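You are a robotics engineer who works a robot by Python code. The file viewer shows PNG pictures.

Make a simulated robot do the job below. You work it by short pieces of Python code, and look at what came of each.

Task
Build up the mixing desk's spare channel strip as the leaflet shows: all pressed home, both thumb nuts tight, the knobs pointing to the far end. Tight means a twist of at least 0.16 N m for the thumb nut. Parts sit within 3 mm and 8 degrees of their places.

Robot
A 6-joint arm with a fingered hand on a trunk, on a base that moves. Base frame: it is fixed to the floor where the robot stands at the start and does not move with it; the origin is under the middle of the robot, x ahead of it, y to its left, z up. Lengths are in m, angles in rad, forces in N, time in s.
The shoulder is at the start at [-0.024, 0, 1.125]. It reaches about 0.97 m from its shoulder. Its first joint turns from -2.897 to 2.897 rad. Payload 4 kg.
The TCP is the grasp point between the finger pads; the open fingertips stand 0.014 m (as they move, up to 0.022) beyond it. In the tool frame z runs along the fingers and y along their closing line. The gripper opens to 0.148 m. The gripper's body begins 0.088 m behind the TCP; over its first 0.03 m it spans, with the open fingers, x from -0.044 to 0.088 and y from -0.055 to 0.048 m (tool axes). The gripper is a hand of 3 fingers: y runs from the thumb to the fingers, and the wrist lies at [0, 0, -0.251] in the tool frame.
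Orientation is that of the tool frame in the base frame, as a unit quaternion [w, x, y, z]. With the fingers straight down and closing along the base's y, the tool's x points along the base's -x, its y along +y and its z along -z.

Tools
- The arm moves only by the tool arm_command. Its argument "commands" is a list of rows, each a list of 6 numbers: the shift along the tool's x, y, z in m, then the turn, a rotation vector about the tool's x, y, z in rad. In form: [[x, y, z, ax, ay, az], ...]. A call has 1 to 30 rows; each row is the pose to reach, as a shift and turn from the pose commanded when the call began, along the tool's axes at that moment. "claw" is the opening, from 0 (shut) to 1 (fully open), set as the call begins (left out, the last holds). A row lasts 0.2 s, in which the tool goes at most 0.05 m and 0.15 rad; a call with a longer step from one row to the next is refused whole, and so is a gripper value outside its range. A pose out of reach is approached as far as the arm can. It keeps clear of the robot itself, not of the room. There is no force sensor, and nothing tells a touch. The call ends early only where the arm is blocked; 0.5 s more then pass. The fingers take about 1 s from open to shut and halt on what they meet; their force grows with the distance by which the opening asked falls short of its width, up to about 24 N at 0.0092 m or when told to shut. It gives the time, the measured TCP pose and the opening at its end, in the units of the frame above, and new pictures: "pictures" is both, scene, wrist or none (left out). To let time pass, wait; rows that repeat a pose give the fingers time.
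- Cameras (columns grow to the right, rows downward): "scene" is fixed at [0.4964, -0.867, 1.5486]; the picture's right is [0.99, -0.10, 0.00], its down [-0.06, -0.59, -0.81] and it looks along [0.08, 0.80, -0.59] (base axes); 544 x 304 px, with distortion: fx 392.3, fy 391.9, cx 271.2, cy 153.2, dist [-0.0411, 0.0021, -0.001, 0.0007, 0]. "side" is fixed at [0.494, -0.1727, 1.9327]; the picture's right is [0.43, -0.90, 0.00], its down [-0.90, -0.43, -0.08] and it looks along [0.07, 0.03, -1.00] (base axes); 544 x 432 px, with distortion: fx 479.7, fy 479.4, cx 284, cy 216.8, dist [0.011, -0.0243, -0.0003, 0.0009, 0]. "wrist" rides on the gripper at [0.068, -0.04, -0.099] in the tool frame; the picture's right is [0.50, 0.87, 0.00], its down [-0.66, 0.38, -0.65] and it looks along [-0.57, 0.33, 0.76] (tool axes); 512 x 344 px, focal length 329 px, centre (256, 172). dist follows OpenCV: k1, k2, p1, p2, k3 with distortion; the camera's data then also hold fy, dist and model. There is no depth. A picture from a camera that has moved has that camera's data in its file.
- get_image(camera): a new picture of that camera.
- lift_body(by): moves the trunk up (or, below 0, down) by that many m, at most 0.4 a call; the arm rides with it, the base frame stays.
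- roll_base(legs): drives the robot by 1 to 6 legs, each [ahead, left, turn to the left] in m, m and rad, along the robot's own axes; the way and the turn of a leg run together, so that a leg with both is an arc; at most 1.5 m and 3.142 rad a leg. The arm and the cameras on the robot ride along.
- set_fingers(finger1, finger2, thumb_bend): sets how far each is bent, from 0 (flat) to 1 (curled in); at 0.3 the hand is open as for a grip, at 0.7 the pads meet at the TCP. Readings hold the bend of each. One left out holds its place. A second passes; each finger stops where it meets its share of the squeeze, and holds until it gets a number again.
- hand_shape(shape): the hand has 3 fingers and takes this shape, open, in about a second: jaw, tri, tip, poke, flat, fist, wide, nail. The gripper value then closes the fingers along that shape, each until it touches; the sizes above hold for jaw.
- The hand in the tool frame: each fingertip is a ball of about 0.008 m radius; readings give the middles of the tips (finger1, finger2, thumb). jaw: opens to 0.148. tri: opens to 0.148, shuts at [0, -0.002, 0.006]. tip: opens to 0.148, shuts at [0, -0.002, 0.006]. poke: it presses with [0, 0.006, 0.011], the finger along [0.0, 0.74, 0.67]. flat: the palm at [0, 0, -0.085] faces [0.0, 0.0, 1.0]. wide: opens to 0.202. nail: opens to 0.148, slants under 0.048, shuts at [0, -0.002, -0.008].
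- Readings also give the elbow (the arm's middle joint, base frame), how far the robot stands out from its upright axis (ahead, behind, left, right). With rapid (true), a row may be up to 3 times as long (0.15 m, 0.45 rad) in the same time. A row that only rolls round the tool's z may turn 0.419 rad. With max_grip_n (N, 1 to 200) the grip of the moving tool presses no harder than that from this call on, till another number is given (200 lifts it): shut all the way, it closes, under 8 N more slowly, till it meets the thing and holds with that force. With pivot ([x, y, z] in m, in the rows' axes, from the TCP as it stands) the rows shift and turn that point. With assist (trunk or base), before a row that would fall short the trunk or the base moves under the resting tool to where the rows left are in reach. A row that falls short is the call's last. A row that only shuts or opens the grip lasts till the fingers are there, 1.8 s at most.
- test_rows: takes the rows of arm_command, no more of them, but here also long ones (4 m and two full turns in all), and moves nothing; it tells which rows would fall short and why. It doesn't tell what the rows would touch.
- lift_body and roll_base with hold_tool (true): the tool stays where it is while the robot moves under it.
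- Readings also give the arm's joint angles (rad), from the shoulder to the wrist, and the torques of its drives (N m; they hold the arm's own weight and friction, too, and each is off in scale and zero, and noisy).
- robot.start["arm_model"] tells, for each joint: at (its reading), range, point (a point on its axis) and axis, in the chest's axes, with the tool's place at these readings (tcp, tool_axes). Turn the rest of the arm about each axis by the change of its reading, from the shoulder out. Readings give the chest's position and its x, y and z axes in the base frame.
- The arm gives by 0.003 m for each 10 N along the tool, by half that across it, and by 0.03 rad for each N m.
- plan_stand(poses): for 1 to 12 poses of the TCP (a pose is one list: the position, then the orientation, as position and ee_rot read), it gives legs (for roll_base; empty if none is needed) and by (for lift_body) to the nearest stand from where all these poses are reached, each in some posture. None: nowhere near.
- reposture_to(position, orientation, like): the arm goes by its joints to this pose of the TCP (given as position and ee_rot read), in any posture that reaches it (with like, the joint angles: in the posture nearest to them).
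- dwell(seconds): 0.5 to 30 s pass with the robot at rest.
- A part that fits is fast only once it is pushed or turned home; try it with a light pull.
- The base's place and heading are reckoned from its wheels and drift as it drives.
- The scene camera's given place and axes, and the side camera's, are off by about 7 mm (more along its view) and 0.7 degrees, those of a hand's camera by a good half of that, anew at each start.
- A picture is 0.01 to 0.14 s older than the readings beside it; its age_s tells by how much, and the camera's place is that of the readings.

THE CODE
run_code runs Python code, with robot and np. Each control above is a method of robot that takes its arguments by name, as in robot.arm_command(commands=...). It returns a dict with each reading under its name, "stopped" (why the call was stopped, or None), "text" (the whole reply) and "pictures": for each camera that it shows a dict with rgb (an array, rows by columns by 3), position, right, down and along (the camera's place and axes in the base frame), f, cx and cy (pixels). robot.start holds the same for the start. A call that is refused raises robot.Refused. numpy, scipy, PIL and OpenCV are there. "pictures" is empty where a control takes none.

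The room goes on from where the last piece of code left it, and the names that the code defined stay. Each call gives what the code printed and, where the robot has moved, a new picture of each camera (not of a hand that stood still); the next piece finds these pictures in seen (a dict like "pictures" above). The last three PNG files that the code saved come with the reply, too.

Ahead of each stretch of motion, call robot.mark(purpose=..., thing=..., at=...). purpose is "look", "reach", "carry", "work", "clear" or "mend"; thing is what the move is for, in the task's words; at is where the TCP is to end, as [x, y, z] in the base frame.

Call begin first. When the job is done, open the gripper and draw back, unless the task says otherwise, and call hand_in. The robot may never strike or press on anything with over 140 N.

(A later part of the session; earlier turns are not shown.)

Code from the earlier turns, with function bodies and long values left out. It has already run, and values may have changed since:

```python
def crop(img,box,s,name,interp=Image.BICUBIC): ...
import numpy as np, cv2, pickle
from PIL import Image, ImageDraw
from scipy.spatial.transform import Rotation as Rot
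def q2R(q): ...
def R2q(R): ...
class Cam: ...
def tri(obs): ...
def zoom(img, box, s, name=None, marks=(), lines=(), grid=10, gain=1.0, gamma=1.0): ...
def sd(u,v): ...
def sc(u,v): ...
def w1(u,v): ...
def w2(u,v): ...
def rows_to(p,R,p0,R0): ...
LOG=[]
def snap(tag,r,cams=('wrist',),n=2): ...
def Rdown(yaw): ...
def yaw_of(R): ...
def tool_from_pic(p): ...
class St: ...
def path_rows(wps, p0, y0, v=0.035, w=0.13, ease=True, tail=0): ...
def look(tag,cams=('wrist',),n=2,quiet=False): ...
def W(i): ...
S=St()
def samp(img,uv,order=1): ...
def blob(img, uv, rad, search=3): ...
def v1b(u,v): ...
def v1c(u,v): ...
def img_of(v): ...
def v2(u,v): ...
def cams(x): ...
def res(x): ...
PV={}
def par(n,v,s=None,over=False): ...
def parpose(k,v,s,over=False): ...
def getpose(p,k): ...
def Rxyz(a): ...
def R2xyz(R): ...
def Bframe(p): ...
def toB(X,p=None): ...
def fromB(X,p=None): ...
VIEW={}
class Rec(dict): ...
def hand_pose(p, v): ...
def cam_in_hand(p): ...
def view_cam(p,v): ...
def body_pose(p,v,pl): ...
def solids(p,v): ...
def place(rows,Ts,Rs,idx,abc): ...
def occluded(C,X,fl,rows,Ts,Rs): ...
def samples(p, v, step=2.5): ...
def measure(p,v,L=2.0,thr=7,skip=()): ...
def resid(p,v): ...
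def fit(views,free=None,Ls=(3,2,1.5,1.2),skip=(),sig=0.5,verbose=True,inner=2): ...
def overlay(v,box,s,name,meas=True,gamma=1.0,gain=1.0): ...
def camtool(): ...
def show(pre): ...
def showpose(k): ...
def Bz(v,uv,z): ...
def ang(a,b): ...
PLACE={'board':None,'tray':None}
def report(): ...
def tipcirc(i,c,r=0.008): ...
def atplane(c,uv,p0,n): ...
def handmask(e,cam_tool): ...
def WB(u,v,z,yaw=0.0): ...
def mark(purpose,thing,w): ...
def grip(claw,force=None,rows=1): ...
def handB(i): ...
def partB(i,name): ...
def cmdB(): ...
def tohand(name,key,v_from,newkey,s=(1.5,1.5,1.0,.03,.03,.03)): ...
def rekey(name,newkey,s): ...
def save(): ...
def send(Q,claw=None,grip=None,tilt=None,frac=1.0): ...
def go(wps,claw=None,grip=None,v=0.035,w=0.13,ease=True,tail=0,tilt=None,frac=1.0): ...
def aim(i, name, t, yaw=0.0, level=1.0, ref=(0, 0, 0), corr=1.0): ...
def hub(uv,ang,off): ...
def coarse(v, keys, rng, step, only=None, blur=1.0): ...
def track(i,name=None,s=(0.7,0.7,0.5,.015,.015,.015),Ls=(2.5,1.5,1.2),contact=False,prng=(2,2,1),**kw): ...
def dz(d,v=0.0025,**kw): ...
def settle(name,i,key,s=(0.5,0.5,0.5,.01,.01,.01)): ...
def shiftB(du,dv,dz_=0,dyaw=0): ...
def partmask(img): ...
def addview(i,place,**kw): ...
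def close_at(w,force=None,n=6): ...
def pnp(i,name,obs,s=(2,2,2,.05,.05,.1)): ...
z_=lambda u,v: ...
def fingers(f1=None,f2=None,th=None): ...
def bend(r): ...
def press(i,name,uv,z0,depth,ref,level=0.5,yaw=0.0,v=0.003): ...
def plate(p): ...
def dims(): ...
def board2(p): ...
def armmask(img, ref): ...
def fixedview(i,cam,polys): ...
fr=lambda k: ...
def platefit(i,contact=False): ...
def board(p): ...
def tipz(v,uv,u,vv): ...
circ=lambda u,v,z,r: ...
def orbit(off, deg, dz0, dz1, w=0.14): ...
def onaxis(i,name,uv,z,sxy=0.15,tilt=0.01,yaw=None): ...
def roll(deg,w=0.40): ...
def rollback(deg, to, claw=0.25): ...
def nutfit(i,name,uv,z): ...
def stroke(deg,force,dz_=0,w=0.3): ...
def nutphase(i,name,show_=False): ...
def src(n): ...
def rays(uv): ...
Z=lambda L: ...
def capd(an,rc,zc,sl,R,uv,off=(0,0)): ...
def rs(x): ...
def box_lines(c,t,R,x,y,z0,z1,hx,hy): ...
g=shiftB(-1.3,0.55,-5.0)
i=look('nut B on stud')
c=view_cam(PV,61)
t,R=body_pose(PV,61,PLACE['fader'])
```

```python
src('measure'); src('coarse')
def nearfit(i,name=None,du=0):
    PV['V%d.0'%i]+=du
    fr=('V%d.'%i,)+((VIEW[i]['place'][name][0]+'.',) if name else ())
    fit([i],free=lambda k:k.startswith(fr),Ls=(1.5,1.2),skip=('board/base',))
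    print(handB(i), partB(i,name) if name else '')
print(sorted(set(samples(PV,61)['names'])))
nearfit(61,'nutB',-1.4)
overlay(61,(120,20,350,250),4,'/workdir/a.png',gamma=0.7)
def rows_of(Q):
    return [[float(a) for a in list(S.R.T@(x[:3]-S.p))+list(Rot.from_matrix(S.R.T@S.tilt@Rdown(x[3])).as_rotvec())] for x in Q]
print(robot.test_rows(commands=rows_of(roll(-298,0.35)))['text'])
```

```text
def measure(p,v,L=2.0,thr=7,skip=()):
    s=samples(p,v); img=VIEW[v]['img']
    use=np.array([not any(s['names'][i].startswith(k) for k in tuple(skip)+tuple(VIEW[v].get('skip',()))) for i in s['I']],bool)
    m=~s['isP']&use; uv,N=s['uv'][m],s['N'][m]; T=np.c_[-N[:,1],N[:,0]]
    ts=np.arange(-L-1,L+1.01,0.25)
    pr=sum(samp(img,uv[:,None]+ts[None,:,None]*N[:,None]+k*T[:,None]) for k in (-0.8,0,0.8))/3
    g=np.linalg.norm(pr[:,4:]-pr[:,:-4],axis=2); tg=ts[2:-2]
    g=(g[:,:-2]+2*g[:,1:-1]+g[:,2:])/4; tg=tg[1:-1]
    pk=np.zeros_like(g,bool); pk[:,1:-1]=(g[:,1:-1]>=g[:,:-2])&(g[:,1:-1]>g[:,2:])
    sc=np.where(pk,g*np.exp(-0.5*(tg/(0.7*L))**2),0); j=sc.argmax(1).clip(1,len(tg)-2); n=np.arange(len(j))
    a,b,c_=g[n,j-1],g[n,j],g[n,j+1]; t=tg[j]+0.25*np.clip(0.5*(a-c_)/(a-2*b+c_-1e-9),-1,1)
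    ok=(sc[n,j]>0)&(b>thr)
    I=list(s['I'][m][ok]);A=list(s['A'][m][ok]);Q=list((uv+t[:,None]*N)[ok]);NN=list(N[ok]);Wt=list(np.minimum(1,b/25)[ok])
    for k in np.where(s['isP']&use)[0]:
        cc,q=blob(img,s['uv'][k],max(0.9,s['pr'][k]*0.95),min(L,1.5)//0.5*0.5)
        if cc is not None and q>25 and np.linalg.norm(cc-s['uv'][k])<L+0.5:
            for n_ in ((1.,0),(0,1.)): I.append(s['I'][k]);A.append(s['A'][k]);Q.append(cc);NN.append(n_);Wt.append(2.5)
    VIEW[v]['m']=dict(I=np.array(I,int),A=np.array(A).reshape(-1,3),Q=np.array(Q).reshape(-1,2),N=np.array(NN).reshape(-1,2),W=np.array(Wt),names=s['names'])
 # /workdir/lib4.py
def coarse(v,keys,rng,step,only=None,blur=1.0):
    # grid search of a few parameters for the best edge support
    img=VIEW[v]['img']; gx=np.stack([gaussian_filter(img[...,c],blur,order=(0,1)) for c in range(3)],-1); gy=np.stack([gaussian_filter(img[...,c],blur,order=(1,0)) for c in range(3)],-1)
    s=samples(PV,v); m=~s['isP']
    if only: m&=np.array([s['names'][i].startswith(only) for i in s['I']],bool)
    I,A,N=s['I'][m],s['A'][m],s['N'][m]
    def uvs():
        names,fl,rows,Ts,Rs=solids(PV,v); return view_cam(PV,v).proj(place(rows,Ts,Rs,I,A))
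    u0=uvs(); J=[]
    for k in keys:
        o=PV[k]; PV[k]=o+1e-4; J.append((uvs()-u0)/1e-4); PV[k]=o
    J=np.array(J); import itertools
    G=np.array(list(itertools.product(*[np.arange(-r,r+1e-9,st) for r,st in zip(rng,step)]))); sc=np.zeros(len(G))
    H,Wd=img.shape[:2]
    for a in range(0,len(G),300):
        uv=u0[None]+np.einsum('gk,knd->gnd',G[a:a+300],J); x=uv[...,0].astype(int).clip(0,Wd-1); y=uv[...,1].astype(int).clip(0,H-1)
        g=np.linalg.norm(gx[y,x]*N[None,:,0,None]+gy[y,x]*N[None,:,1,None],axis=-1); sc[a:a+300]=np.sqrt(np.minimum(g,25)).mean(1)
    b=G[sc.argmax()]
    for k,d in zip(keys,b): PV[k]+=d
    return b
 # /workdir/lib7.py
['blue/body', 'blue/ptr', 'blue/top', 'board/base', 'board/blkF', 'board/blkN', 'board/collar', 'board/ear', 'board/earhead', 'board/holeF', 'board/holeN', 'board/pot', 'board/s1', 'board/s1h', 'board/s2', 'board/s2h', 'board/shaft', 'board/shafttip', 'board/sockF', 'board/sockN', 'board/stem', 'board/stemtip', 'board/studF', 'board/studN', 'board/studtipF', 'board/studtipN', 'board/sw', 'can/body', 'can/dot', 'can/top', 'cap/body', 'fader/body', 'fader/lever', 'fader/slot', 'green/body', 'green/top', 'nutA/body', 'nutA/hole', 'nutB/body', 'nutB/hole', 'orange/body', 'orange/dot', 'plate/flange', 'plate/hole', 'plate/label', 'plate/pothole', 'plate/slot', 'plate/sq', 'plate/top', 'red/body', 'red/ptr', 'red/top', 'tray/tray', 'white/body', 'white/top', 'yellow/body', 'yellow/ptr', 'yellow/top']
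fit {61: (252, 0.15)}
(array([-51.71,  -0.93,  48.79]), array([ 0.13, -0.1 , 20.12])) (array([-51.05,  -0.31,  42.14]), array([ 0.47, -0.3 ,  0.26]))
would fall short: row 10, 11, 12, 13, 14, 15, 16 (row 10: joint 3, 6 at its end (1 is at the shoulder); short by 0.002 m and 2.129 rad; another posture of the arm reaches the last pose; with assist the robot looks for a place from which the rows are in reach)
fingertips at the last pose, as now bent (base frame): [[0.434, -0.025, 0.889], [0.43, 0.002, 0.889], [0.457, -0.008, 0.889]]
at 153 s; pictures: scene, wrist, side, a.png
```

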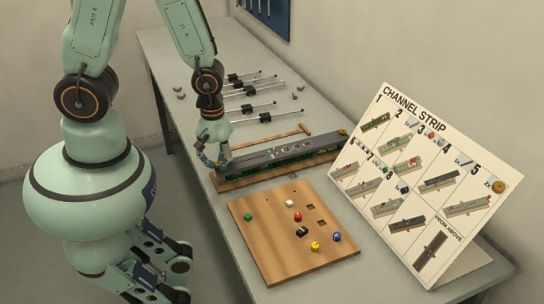

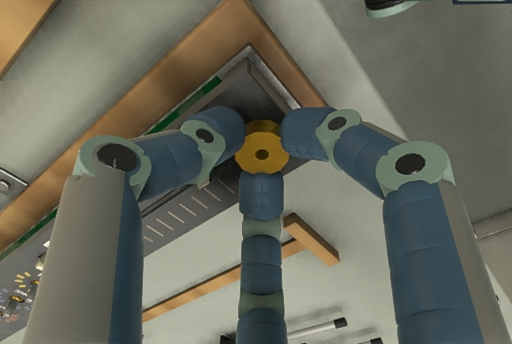

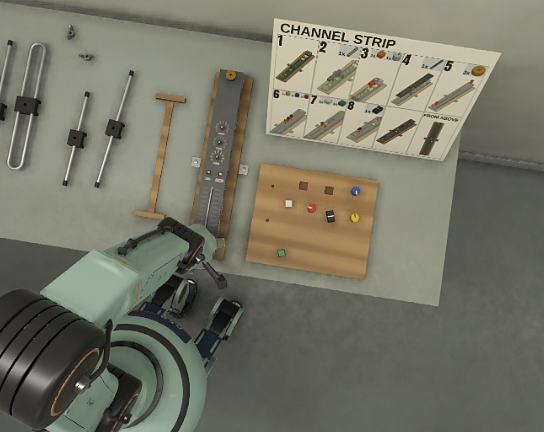

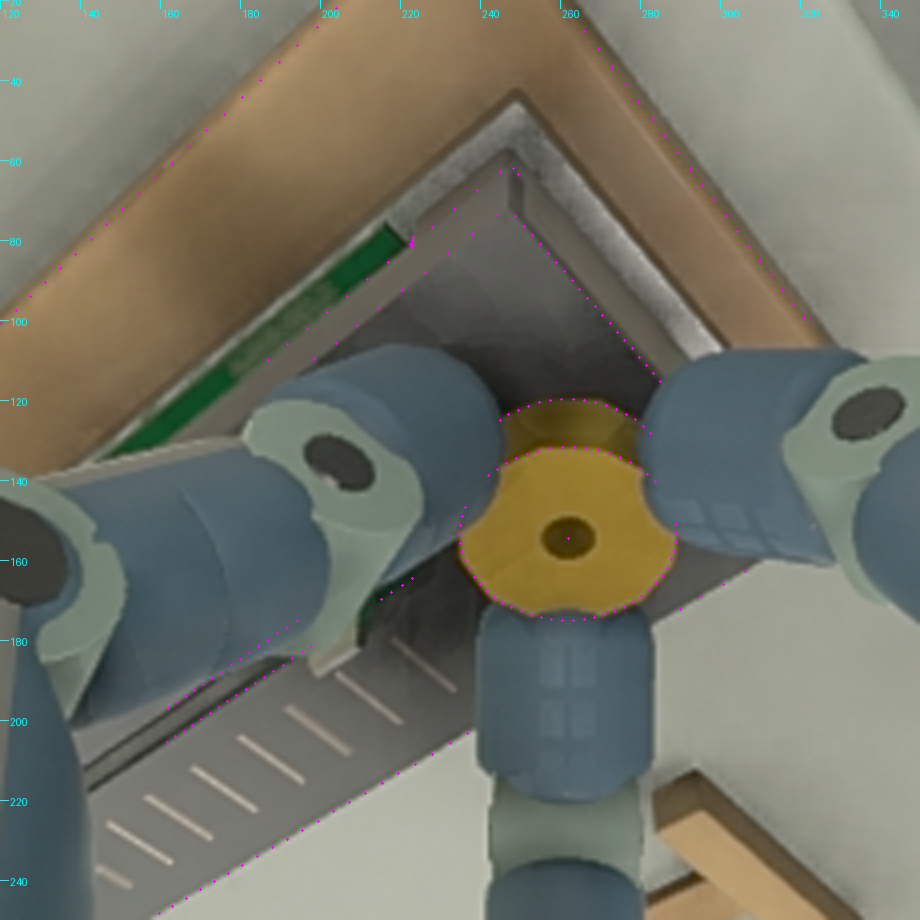

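```python
print(robot.test_rows(commands=[[0,0,0,0,0,float(a)] for a in np.linspace(0.3,np.radians(298),18)])['text'])
print(robot.test_rows(commands=[[0,0,0,0,0,float(a)] for a in np.linspace(-0.1,-np.radians(38),3)])['text'])
print(S.r['text'])
```

```text
every row is in reach
fingertips at the last pose, as now bent (base frame): [[0.434, -0.025, 0.889], [0.43, 0.002, 0.889], [0.457, -0.008, 0.889]]
every row is in reach
fingertips at the last pose, as now bent (base frame): [[0.429, -0.022, 0.889], [0.436, 0.005, 0.889], [0.456, -0.015, 0.889]]
clock: 153.1
position: [0.4398, -0.0092, 0.8939]
ee_rot: [0.0, -0.319, 0.948, 0.002]
width: 0.0181
shape: jaw
bend: [0.66, 0.66, 0.65]
fingertips: [[0.014, 0.0082, 0.0063], [-0.0135, 0.0086, 0.005], [0.0002, -0.0167, 0.0065]]
joint angles: [0.047, 0.192, 0.0, 2.55, 0.04, 0.267, -2.299]
joint torques: [0.27, -11.36, 0.51, -2.72, -0.07, -0.07, 0.0]
elbow: [0.3114, -0.0047, 1.4675]
joints allow a turn about the tool's z of: [5.236, -0.698]
trunk travel left (down, up): [-0.275, 0.042]
robot x, y, heading: [0.1824, 0.0045, 0.005]
stands out: [0.309, 0.278, 0.343, 0.26]
chest position: [0.1266, 0.0013, 1.1286]
chest axes: [[0.9912, 0.0046, -0.1324], [-0.0047, 1.0, -0.0001], [0.1324, 0.0007, 0.9912]]
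at 153 s; pictures: scene, wrist, side
```

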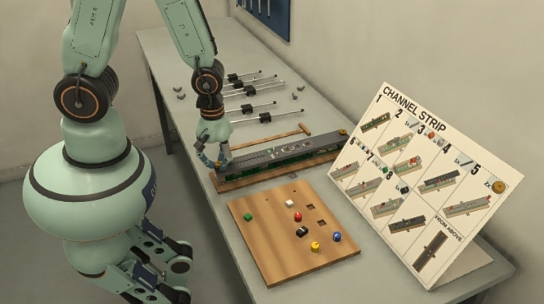

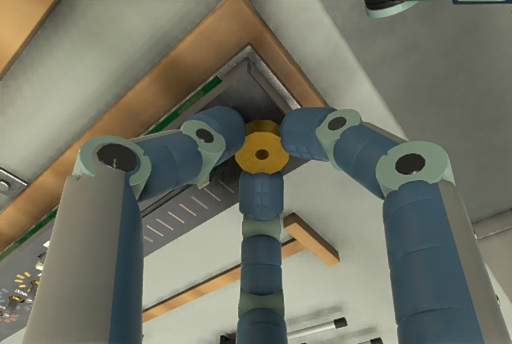

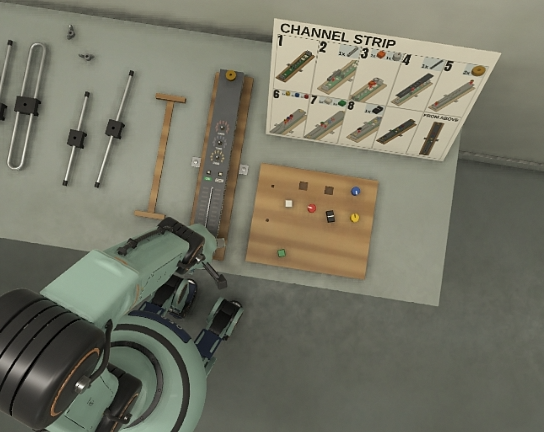

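```python
g=shiftB(0.6,0.7,-1.1)
mark('work','near thumb nut',g)
p_=S.p.copy(); S.p=np.array(g[:3]); R_=roll(-295,0.3); S.p=p_
send(np.vstack([[g],[g],R_]))
i=look('nut B stroke 1')
def nutfitN(i,name='nutB',z=40):
    addview(i,PLACE); VIEW[i]['skip']=('board/base',); k=onaxis(i,name,(PV['uN'],0),z,0.2)
    coarse(i,['V%d.%d'%(i,j) for j in range(3)],(2,2,2),(.3,.3,.4),only=('plate','board/s')); coarse(i,[k+'.2'],(3,),(.2,),only=name)
    fit([i],free=lambda n:n.startswith(('V%d.'%i,k)),Ls=(2,1.5,1.2)); print(cmdB(),handB(i)); showpose(k); print('phase',nutphase(i,name))
nutfitN(i,z=40.5)
overlay(i,(120,20,400,280),4,'/workdir/a.png',gamma=0.7)
```

```text
#62 nut B stroke 1 cmd [ 0.4398 -0.0102  0.8935] -257.89 | pic-cmd mm [-0.93  0.38 -0.39] rot deg [ 0.06  0.18 -0.04] | read-pic [ 0.38 -0.71 -0.33]
   w 0.0167 [0.65, 0.66, 0.65] [[0.0166, 0.008, 0.006], [-0.0139, 0.0072, 0.0055], [-0.0002, -0.017, 0.0062]] q [0.04, 0.195, 0.0, 2.55, 0.028, 0.267, 2.869] tq [-0.87, -11.85, 0.25, -3.72, 0.08, -0.14, 0.0] chest [0.1266, 0.001, 1.1286]
fit {62: (178, 0.14)}
(array([-51.1,  -0.2,  48.7]), -275.0) (array([-49.99,   0.26,  47.83]), array([ 0.02,  0.02, 85.31]))
nutB_ax62 [-51.03  -0.12  40.32] [ 0.04 -0.08  0.  ] sd [0.17 0.17 0.3 ] [0.44 0.47 0.  ]
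phase (17.8, 0.15, 118)
at 158 s; pictures: scene, wrist, side, a.png
```

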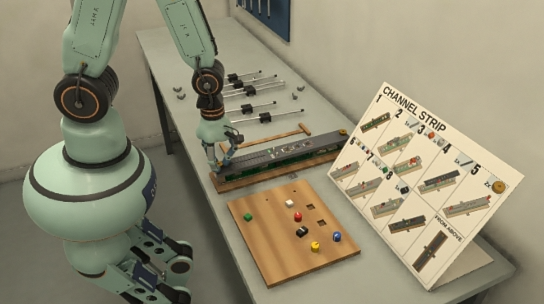

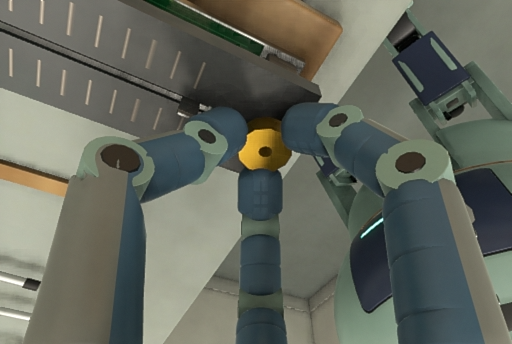

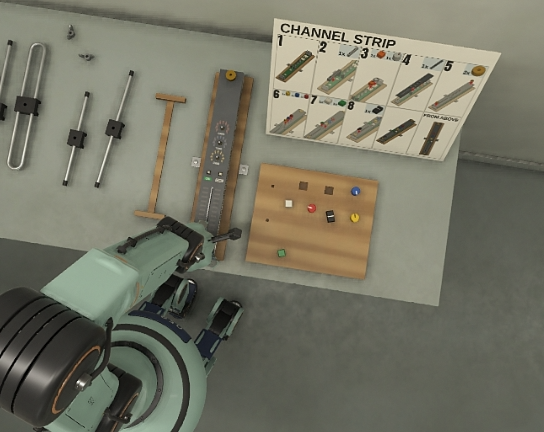

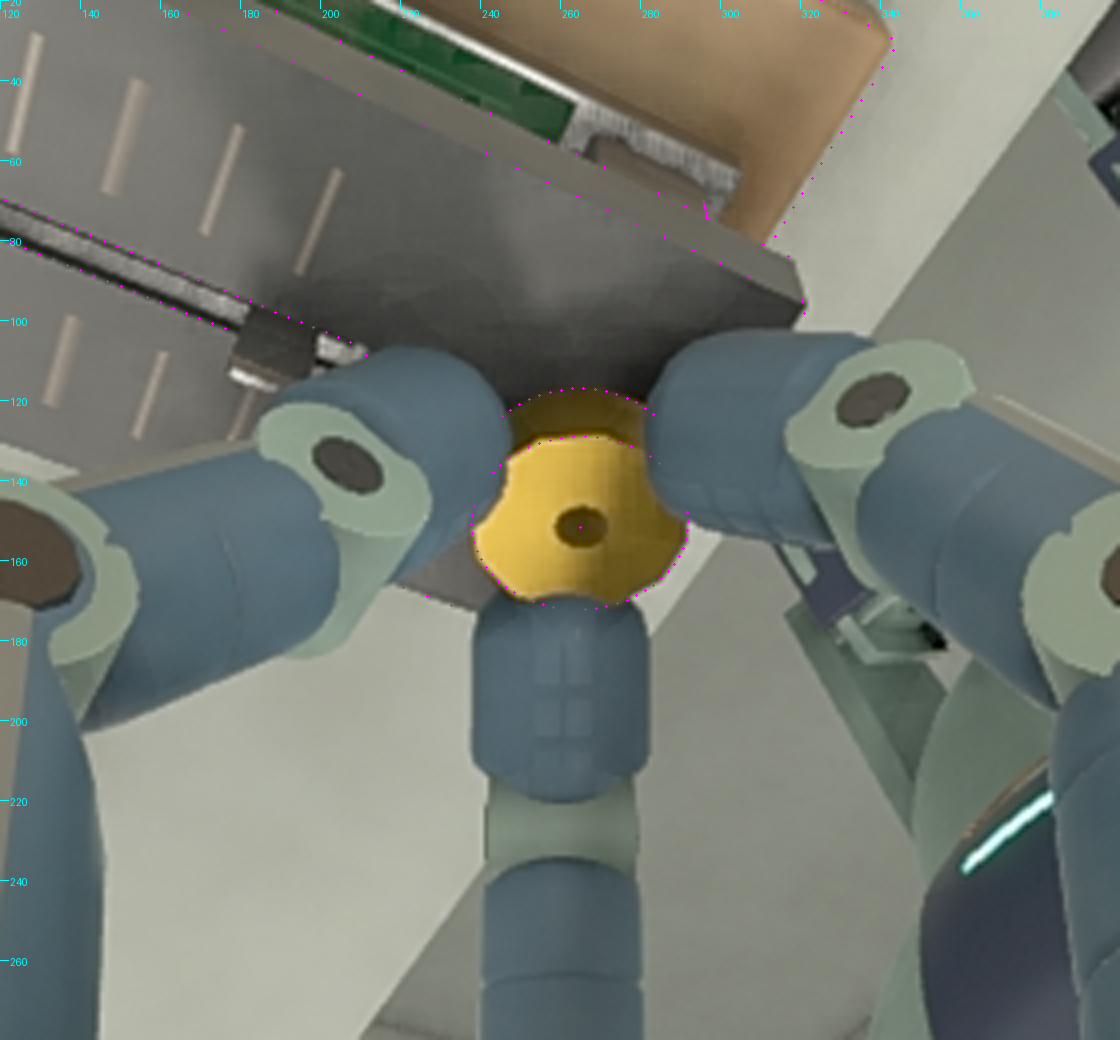

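```python
c=view_cam(PV,62); t,R=body_pose(PV,62,PLACE['fader'])
im=zoom(W(62),(165,85,235,140),12,gamma=0.6,lines=box_lines(c,t,R,-46.2,0,4.4,14.8,3.9,1.1)); im2=zoom(W(62),(165,85,235,140),12,gamma=0.6)
out=Image.new('RGB',(1680,660)); out.paste(im,(0,0)); out.paste(im2,(840,0)); out.save('/workdir/a.png')
def lever_clear(tcp,yaw,r,zc=-9,R=9.9):
    out=[]
    P=np.array([[u,v,z] for u in np.linspace(-19.7,-11.9,5) for v in (-1,1.3) for z in (36.2,33,30)])
    for an,sl in ((150,48.7),(30,48.7),(270,27.3)):
        e=np.array([np.cos(np.radians(an+yaw)),np.sin(np.radians(an+yaw)),0]); A=np.array(tcp)+(r+2.5)*e+[0,0,zc]; ax=e*np.sin(np.radians(sl))+[0,0,np.cos(np.radians(sl))]
        s=np.clip((P-A)@ax,0,30); out.append(np.linalg.norm(P-A-s[:,None]*ax,axis=1).min()-R)
    return np.round(out,1)
for zc in (-9,-6.5):
    print(zc,'now',lever_clear((-50.8,0,47.8),-275,16.5,zc),'open',lever_clear((-51.3,0,47.8),-275,19.8,zc),lever_clear((-50,0,47.8),-275,19.8,zc))
    for z in (50,52,54,56): print('  z',z,[min(lever_clear((-50.3,0,z),y,r,zc).min() for y in range(0,360,5)) for r in (16.5,20,22,25)])
```

```text
-9 now [34.6 32.4  2.1] open [37.8 35.3 -0.3] [36.6 34.2 -1.5]
  z 50 [np.float64(1.4), np.float64(-0.9), np.float64(-2.2), np.float64(-4.1)]
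  z 52 [np.float64(2.9), np.float64(0.6), np.float64(-0.7), np.float64(-2.4)]
  z 54 [np.float64(4.4), np.float64(2.1), np.float64(0.9), np.float64(-0.5)]
  z 56 [np.float64(5.9), np.float64(3.6), np.float64(2.5), np.float64(1.4)]
-6.5 now [34.8 32.7  3.3] open [38.  35.6  0.8] [36.8 34.4 -0.3]
  z 50 [np.float64(3.3), np.float64(1.0), np.float64(-0.3), np.float64(-1.9)]
  z 52 [np.float64(4.8), np.float64(2.5), np.float64(1.3), np.float64(0.0)]
  z 54 [np.float64(6.3), np.float64(4.0), np.float64(3.0), np.float64(1.9)]
  z 56 [np.float64(7.8), np.float64(5.7), np.float64(4.8), np.float64(3.8)]
at 158 s; pictures: a.png
```

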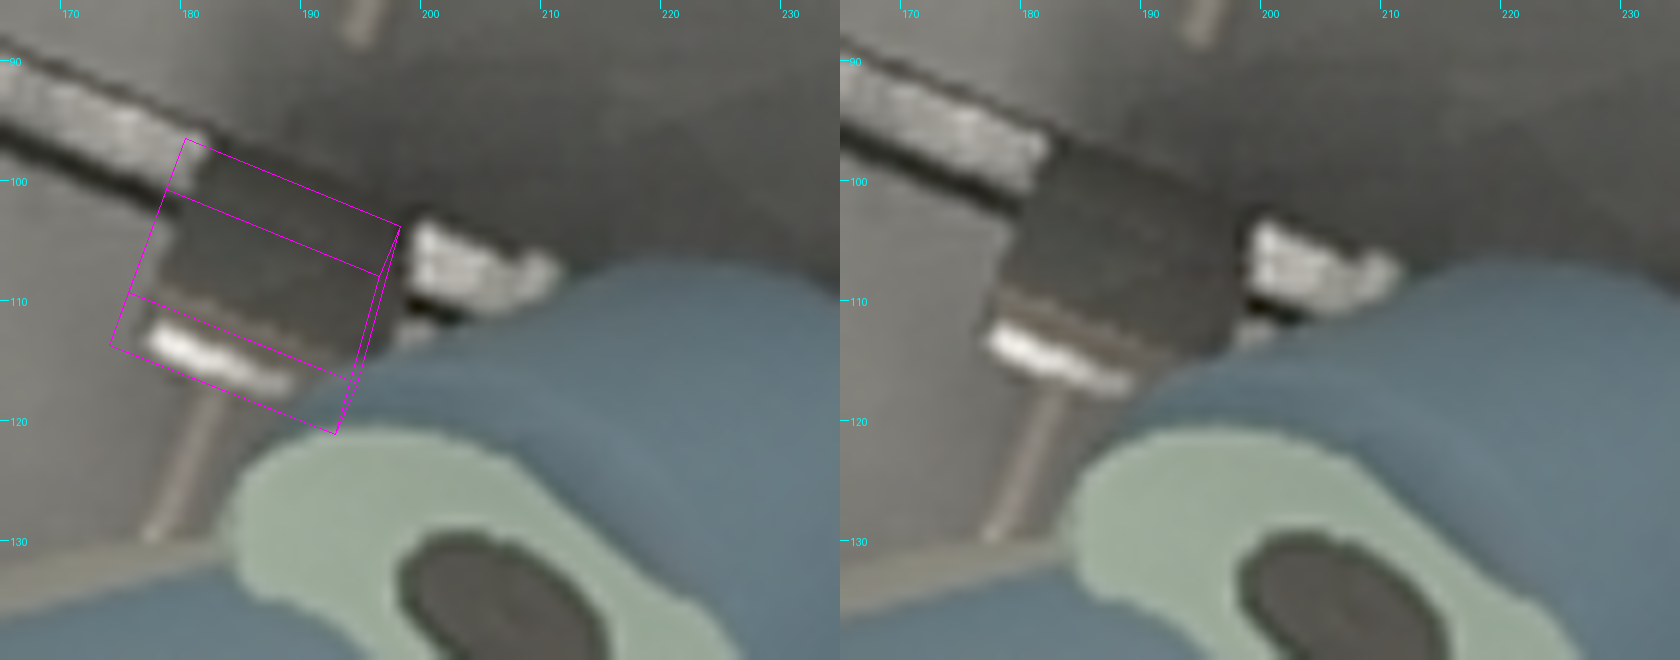

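```python
UN=PV['uN']
def restroke(z,y0,y1,force=10,claw=0.15,uv=(-51.4,-0.1),lift=56.5,w=0.32):
    up=WB(uv[0],uv[1],lift,0)[:3]; dn=WB(uv[0],uv[1],z,0)[:3]
    Q=[list(S.p*[0,0,1]+np.array(up)*[1,1,0]+[0,0,0.001])+[S.yaw],list(up)+[S.yaw]]
    p_=S.p.copy(); S.p=np.array(up); R_=roll(y0-cmdB()[1],0.4); S.p=p_
    Q=np.vstack([Q,R_,[list((np.array(up)+np.array(dn))/2)+[R_[-1][3]]],[list(dn)+[R_[-1][3]]]])
    mark('work','near thumb nut',dn)
    send(Q,claw=claw)
    a=look('nut B open',quiet=True)
    if y1 is None: return a,None
    grip(0.0,force,rows=2)
    send(roll(y1-y0,w))
    b=look('nut B stroke')
    return a,b
a,b=restroke(48.3,57,-245,uv=(-51.9,-0.2))
nutfitN(a,z=40.3); nutfitN(b,z=39.6)
overlay(a,(120,20,400,280),3,'/workdir/a.png',gamma=0.7)
```

```text
#64 nut B stroke cmd [ 0.439  -0.0104  0.8931] -227.89 | pic-cmd mm [-1.25  0.79 -0.33] rot deg [-0.18 -0.25 -0.2 ] | read-pic [ 0.96 -0.89  0.7 ]
   w 0.0154 [0.65, 0.66, 0.66] [[0.0155, 0.008, 0.007], [-0.0128, 0.0087, 0.0063], [-0.0005, -0.0163, 0.0056]] q [0.04, 0.194, 0.0, 2.557, 0.012, 0.255, 2.363] tq [-0.95, -11.32, -0.03, -2.48, 0.14, -0.04, 0.02] chest [0.1264, 0.001, 1.1286]
fit {63: (210, 0.19)}
(array([-51.9,  -0.2,  48.3]), -245.0) (array([-50.92,  -0.1 ,  48.82]), array([ 0.04,  0.04, 57.15]))
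nutB_ax63 [-51.1   -0.08  39.97] [0.32 0.17 0.  ] sd [0.08 0.17 0.29] [0.38 0.46 0.  ]
phase (15.9, 0.11, 172)
fit {64: (144, 0.14)}
(array([-51.9,  -0.2,  48.3]), -245.0) (array([-50.74,   0.08,  47.59]), array([ -0.14,  -0.25, 115.53]))
nutB_ax64 [-50.98  -0.25  39.77] [ 0.14 -0.04  0.  ] sd [0.16 0.12 0.28] [0.46 0.44 0.  ]
phase (20.1, 0.1, 114)
at 167 s; pictures: scene, wrist, side, a.png
```

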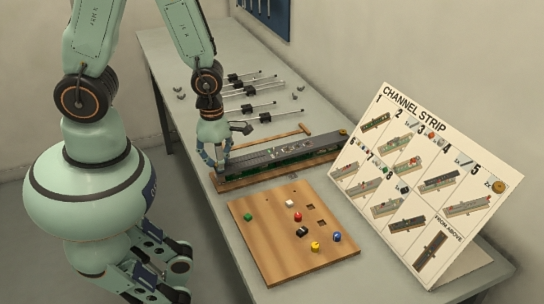

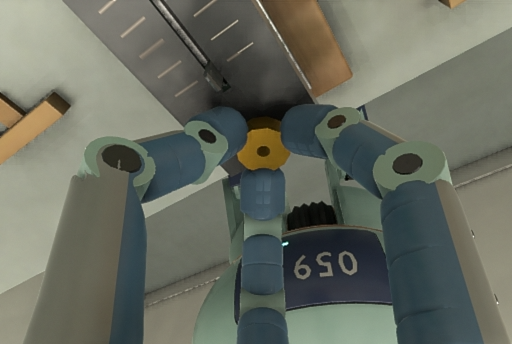

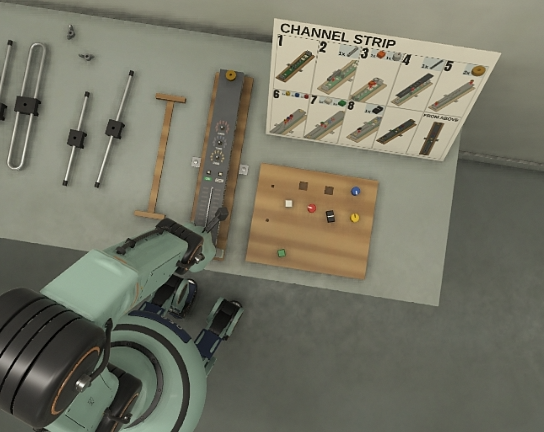

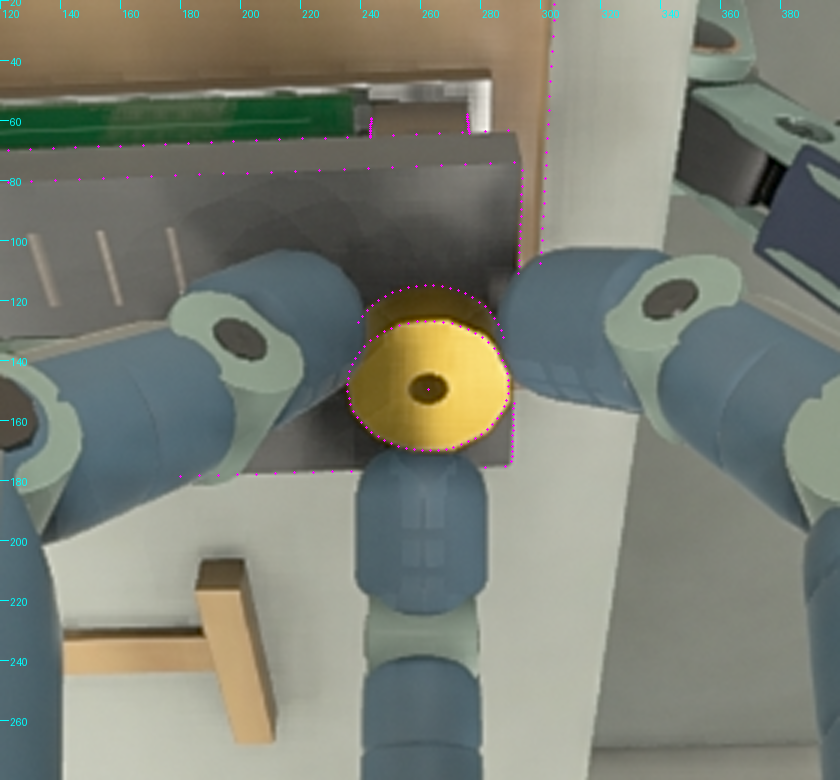

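```python
for n in range(2):
    a,b=restroke(48.3,57,-245,uv=(-51.9,-0.2),claw=0.17)
    nutfitN(a,z=39.6-0.67*n); nutfitN(b,z=38.9-0.67*n)
    if S.r['joint torques'][-1]>0.13 or S.r['stopped']: break
out=Image.new('RGB',(1400,700))
for n,k in enumerate((64,b)):
    c=view_cam(PV,k); t,R=body_pose(PV,k,PLACE['fader'])
    out.paste(zoom(W(k),(180,40,250,110),10,gamma=0.6,lines=box_lines(c,t,R,-46.2,0,4.4,14.8,3.9,1.1)),(700*n,0))
out.save('/workdir/a.png')
```

```text
#66 nut B stroke cmd [ 0.439  -0.0104  0.8931] -227.89 | pic-cmd mm [-1.6   1.81 -0.28] rot deg [ 0.01 -0.05 -0.42] | read-pic [ 1.71 -0.81  0.06]
   w 0.0172 [0.65, 0.66, 0.65] [[0.0153, 0.0079, 0.0061], [-0.0129, 0.0078, 0.005], [0.0004, -0.0158, 0.0064]] q [0.04, 0.197, 0.0, 2.552, 0.017, 0.264, 2.36] tq [0.05, -12.28, 0.11, -3.28, -0.11, -0.22, -0.01] chest [0.1264, 0.0013, 1.1286]
fit {65: (212, 0.21)}
(array([-51.9,  -0.2,  48.3]), -245.0) (array([-50.31,  -0.63,  48.05]), array([-0.06, -0.05, 57.13]))
nutB_ax65 [-51.09  -0.15  39.48] [ 0.25 -0.05  0.  ] sd [0.08 0.17 0.28] [0.38 0.43 0.  ]
phase (18.6, 0.17, 173)
fit {66: (134, 0.35)}
(array([-51.9,  -0.2,  48.3]), -245.0) (array([-50.75,   1.2 ,  46.86]), array([  0.19,  -0.06, 115.03]))
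nutB_ax66 [-51.05  -0.02  39.73] [-0.17 -0.52  0.  ] sd [0.17 0.13 0.33] [0.47 0.45 0.  ]
phase (19.8, 0.15, 108)
#68 nut B stroke cmd [ 0.439  -0.0104  0.8931] -227.89 | pic-cmd mm [-0.69 -0.41 -0.09] rot deg [-0.11  0.21 -0.11] | read-pic [ 2.   -0.28 -1.23]
   w 0.0179 [0.65, 0.66, 0.65] [[0.015, 0.0077, 0.0064], [-0.0144, 0.0079, 0.0048], [-0.0004, -0.0159, 0.0057]] q [0.044, 0.197, 0.0, 2.548, 0.023, 0.265, 2.347] tq [-0.08, -11.66, 0.06, -2.79, 0.08, 0.18, 0.0] chest [0.1266, 0.0012, 1.1286]
fit {67: (204, 0.21)}
(array([-51.9,  -0.2,  48.3]), -245.0) (array([-50.66,  -0.47,  48.32]), array([-0.  ,  0.12, 57.11]))
nutB_ax67 [-51.11  -0.12  38.76] [ 0.34 -0.03  0.  ] sd [0.08 0.17 0.29] [0.38 0.46 0.  ]
phase (19.6, 0.16, 180)
fit {68: (139, 0.18)}
(array([-51.9,  -0.2,  48.3]), -245.0) (array([-50.32,  -0.51,  47.75]), array([ -0.04,  -0.09, 115.33]))
nutB_ax68 [-51.11  -0.33  39.14] [-0.21 -0.28  0.  ] sd [0.17 0.13 0.3 ] [0.48 0.45 0.  ]
phase (18.8, 0.14, 104)
at 186 s; pictures: scene, wrist, side, a.png
```

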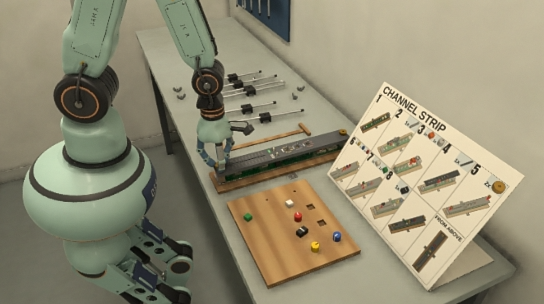

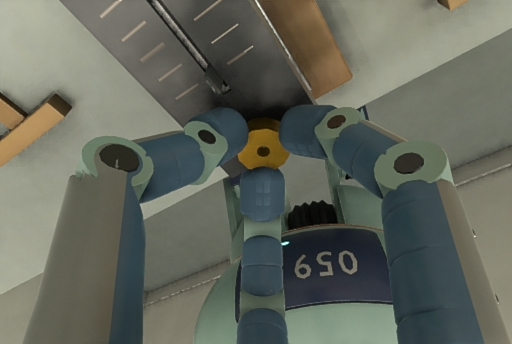

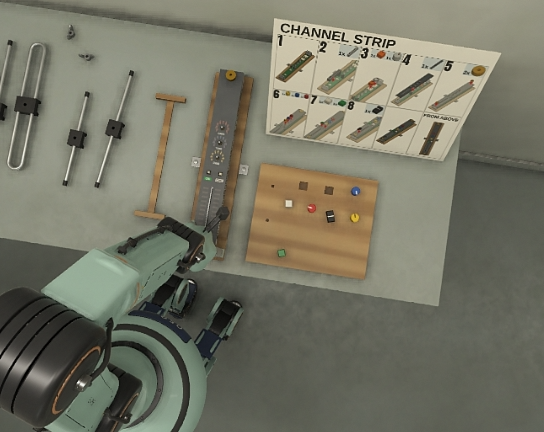

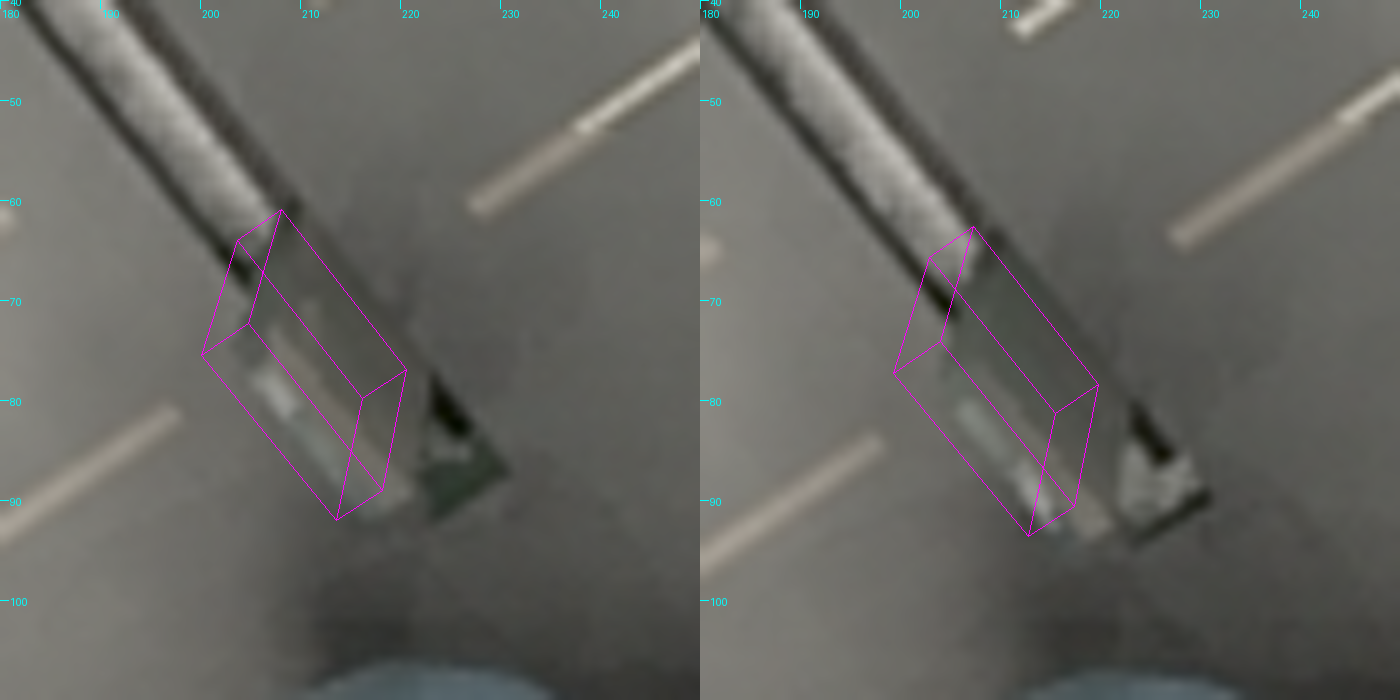

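```python
a,b=restroke(48.0,57,-245,uv=(-51.9,-0.2),claw=0.17,force=12)
nutfitN(a,z=38.1); nutfitN(b,z=37.6)
```

```text
#70 nut B stroke cmd [ 0.439  -0.0104  0.8928] -227.89 | pic-cmd mm [-2.93  1.26  0.55] rot deg [ 0.18  0.15 -0.23] | read-pic [ 1.24 -1.96  0.72]
   w 0.0177 [0.65, 0.67, 0.65] [[0.0141, 0.0073, 0.0057], [-0.012, 0.0074, 0.005], [-0.0006, -0.0171, 0.0061]] q [0.044, 0.194, 0.0, 2.553, 0.035, 0.265, 2.337] tq [-0.97, -11.14, 0.17, -2.44, 0.15, -0.02, 0.0] chest [0.1265, 0.0009, 1.1286]
fit {69: (205, 0.21)}
(array([-51.9,  -0.2,  48. ]), -245.0) (array([-50.52,  -0.34,  47.98]), array([-0.04,  0.1 , 57.12]))
nutB_ax69 [-51.15  -0.12  38.06] [0.35 0.13 0.  ] sd [0.08 0.17 0.29] [0.38 0.45 0.  ]
phase (19.9, 0.12, 180)
fit {70: (126, 0.18)}
(array([-51.9,  -0.2,  48. ]), -245.0) (array([-51.7 ,   0.33,  48.03]), array([  0.06,  -0.06, 115.42]))
nutB_ax70 [-51.14  -0.35  38.71] [-0.27 -0.34  0.  ] sd [0.18 0.13 0.37] [0.48 0.46 0.  ]
phase (25.4, 0.14, 101)
at 195 s; pictures: scene, wrist, side
```

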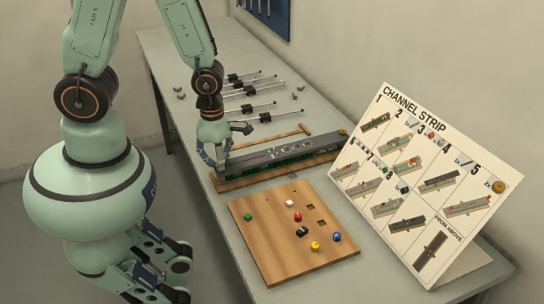

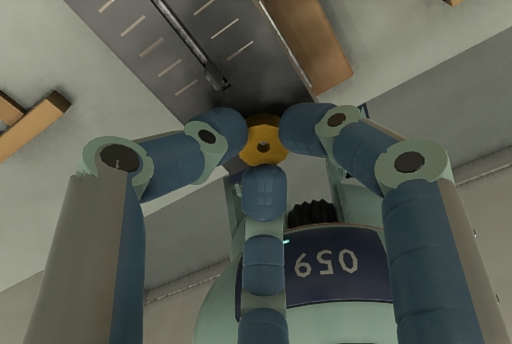

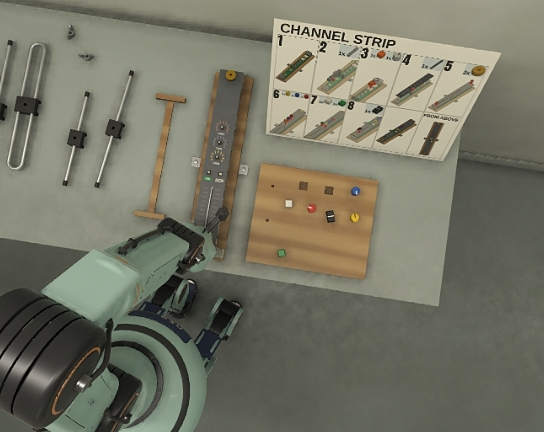

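```python
for y in (-170,-175,-180,-245,-250,-255,57,0,-5,-10): print(y,lever_clear((-50.2,0,45.5),y,20.6),lever_clear((-50.2,0,45.5),y,16))
a,b=restroke(46.3,-176,-252,uv=(-51.9,-0.2),claw=0.17,force=24,lift=51,w=0.2)
nutfitN(a,z=37.5); nutfitN(b,z=37.5)
```

```text
-170 [ 0.4 40.2 30.7] [ 2.  36.1 27.8]
-175 [ 2.6 41.  29.2] [ 3.8 36.8 26.5]
-180 [ 4.7 41.7 27.6] [ 5.6 37.3 25.1]
-245 [29.4 40.9  2.7] [26.6 36.7  4.7]
-250 [30.9 40.2  0.8] [28.  36.   3.4]
-255 [32.3 39.3 -0.9] [29.2 35.2  2.3]
57 [42.1 26.6  6.1] [37.7 24.3  7.3]
0 [41.6  4.5 27.8] [37.3  5.4 25.3]
-5 [40.9  2.3 29.4] [36.7  3.6 26.6]
-10 [40.2  0.2 30.9] [36.   1.8 28. ]
#72 nut B stroke cmd [ 0.439  -0.0104  0.8911] -234.89 | pic-cmd mm [0.82 0.26 0.74] rot deg [ 0.14 -0.01  0.1 ] | read-pic [ 0.59 -0.16  0.73]
   w 0.0187 [0.67, 0.66, 0.65] [[0.0166, 0.0041, 0.005], [-0.0122, 0.0107, 0.0049], [0.0002, -0.0136, 0.0047]] q [0.044, 0.201, 0.0, 2.55, 0.033, 0.258, 2.456] tq [0.07, -10.75, 0.15, -1.14, 0.24, 0.84, 0.24] chest [0.1268, 0.0011, 1.1287]
fit {71: (225, 0.14)}
(array([-51.9,  -0.2,  46.3]), -252.0) (array([-50.09,   1.65,  47.22]), array([   0.02,    0.19, -175.98]))
nutB_ax71 [-50.84  -0.07  38.59] [ 0.02 -0.13  0.  ] sd [0.15 0.11 0.25] [0.39 0.39 0.  ]
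phase (22.6, 0.12, 170)
fit {72: (133, 0.11)}
(array([-51.9,  -0.2,  46.3]), -252.0) (array([-49.04,  -0.39,  46.18]), array([  0.11,  -0.11, 108.17]))
nutB_ax72 [-51.18  -0.28  38.  ] [-0.29 -0.16  0.  ] sd [0.17 0.14 0.31] [0.49 0.48 0.  ]
phase (2.0, 0.02, 100)
at 200 s; pictures: scene, wrist, side
```

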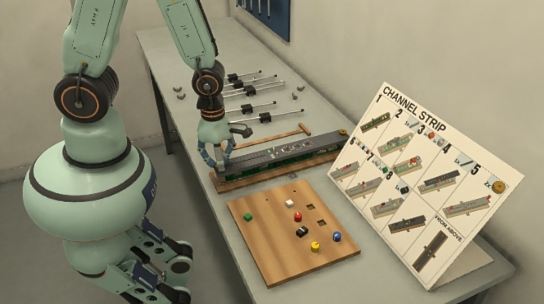

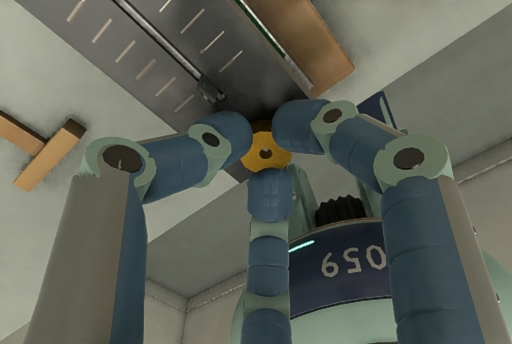

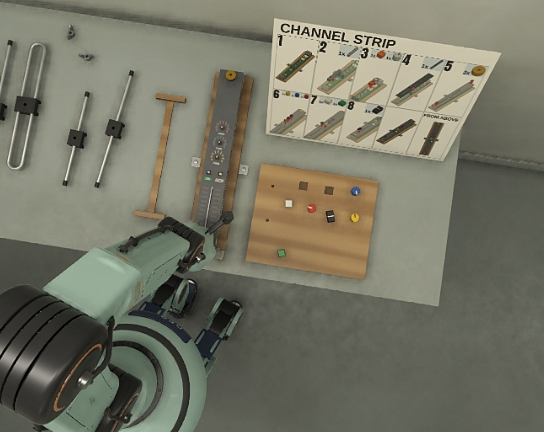

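```python
a,b=restroke(46.3,57,-3,uv=(-52.1,-0.1),claw=0.16,force=24,w=0.2)
r=robot.dwell(seconds=0.5); print(r['joint torques'])
print('zero',LOG[a]['read']['joint torques'])
nutfitN(a,z=37.5); nutfitN(b,z=37.5)
zoom(W(b),(180,70,350,230),5,'/workdir/a.png',gamma=0.7)
```

```text
#74 nut B stroke cmd [ 0.4388 -0.0104  0.8911] 14.11 | pic-cmd mm [2.78 0.87 4.11] rot deg [-0.33 -0.05  0.75] | read-pic [ 0.96 -0.5   0.76]
   w 0.02 [0.67, 0.7, 0.66] [[0.0168, 0.0015, 0.0041], [-0.0061, 0.0089, 0.003], [0.0, -0.0113, 0.0022]] q [0.037, 0.188, 0.0, 2.545, 0.0, 0.274, -1.864] tq [1.02, -5.56, 0.09, 3.18, 0.09, 1.87, 0.35] chest [0.1278, 0.0002, 1.1299]
[1.06, -5.38, 0.17, 3.34, 0.19, 2.01, 0.3]
zero [0.07, -11.64, 0.2, -2.73, 0.04, -0.1, 0.05]
fit {73: (208, 0.19)}
(array([-52.1,  -0.1,  46.3]), -3.0) (array([-50.83,  -0.71,  46.4 ]), array([-0.05,  0.08, 57.18]))
nutB_ax73 [-51.08  -0.09  37.55] [0.29 0.2  0.  ] sd [0.08 0.17 0.28] [0.38 0.45 0.  ]
phase (0.8, 0.11, 179)
fit {74: (315, 0.11)}
(array([-52.1,  -0.1,  46.3]), -3.0) (array([-49.2 ,  -1.08,  50.07]), array([-0.27, -0.15, -1.95]))
nutB_ax74 [-50.82  -0.    36.69] [ 0.04 -0.05  0.  ] sd [0.17 0.17 0.37] [0.52 0.55 0.  ]
phase (9.8, 0.11, 51)
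at 208 s; pictures: scene, wrist, side, a.png
```

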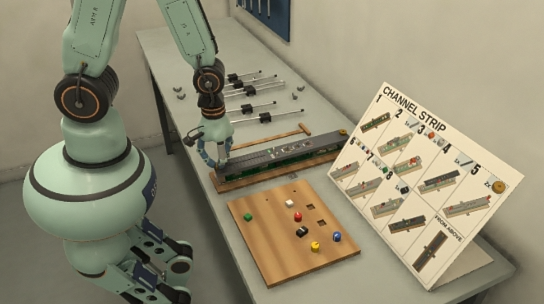

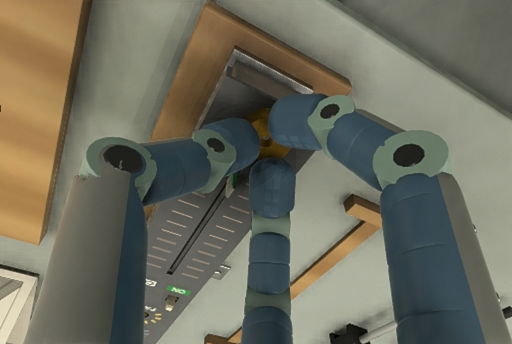

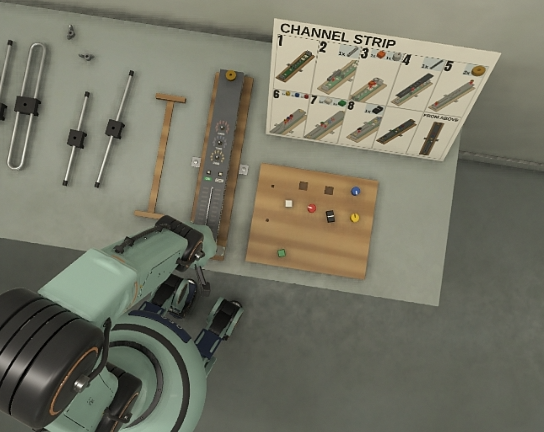

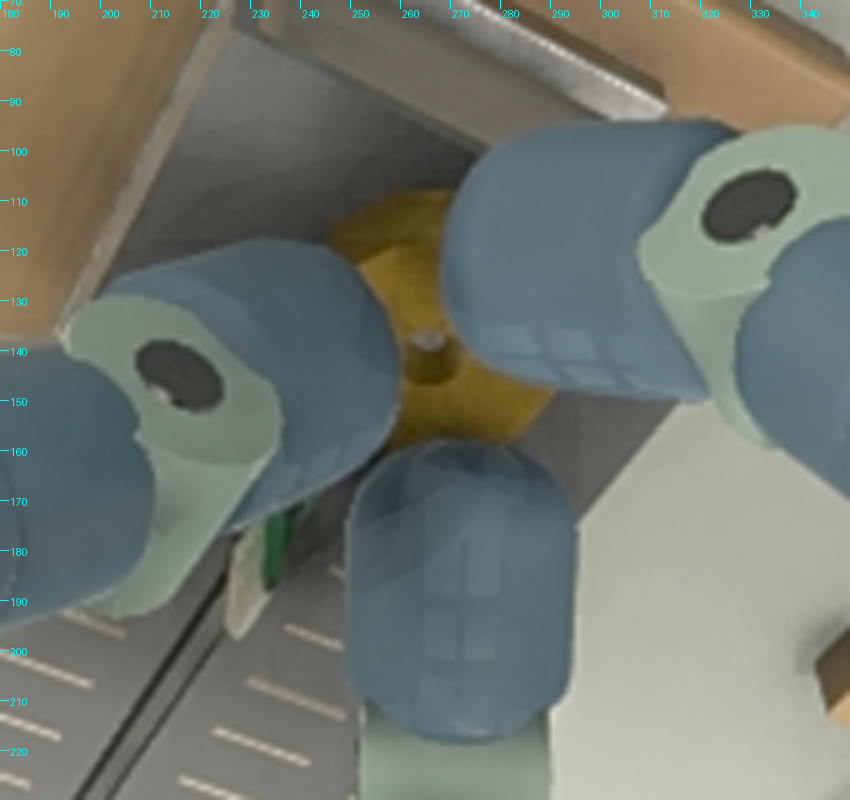

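```python
u0,v0,_=toB(S.p)
mark('clear','near thumb nut',WB(u0,v0,66,-3))
send(np.array([WB(u0,v0,49,-3),WB(u0,v0,54,-3),WB(u0,v0,62,-3)]),claw=0.2)
i=look('nut B left',quiet=True)
g=WB(70,-325.7,36,3)
mark('reach','yellow knob',WB(70,-325.7,7.5,3))
go([WB(u0+5,-25,72,-3),WB(62,-300,58,3),g])
i2=look('yellow hover')
nutfitN(i,z=37.4)
track(i2,'yellow',s=(1.5,1.5,0.3,.002,.002,.3))
overlay(i2,(130,40,400,310),4,'/workdir/a.png')
```

```text
#76 yellow hover cmd [ 0.6513 -0.2856  0.8808] 20.11 | pic-cmd mm [-1.42  0.05 -1.12] rot deg [-0.12  0.07 -0.15] | read-pic [ 0.25 -0.32  2.29]
   w 0.0301 [0.62, 0.62, 0.62] [[0.0203, 0.0118, 0.0058], [-0.0205, 0.0131, 0.0055], [0.0001, -0.023, 0.0061]] q [0.534, 0.71, 0.0, 1.539, 0.094, 0.778, -2.51] tq [1.03, -21.37, 0.07, -5.59, -0.08, -0.09, 0.06] chest [0.1267, 0.0014, 1.1299]
fit {75: (389, 0.18)}
(array([  70. , -325.7,   36. ]), 3.0) (array([-51.86,   0.49,  62.98]), array([-0.09,  0.17, -2.68]))
nutB_ax75 [-50.52  -0.49  38.15] [-0.26  0.09  0.  ] sd [0.15 0.1  0.29] [0.43 0.41 0.  ]
phase (15.0, 0.14, 174)
fit {76: (321, 0.16)}
cmd (array([  70. , -325.7,   36. ]), 3.0) hand (array([  67.96, -325.21,   36.82]), array([-0.03,  0.02,  2.85])) sd [0.14 0.07 0.13]
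yellow_76 [  69.67 -325.92    3.62] [-0.01  0.   12.77] sd [0.17 0.11 0.26] [0.11 0.11 1.21]
yellow in B (array([  69.67, -325.92,    3.62]), array([-0.01,  0.  , 12.77]))
at 212 s; pictures: scene, wrist, side, a.png
```

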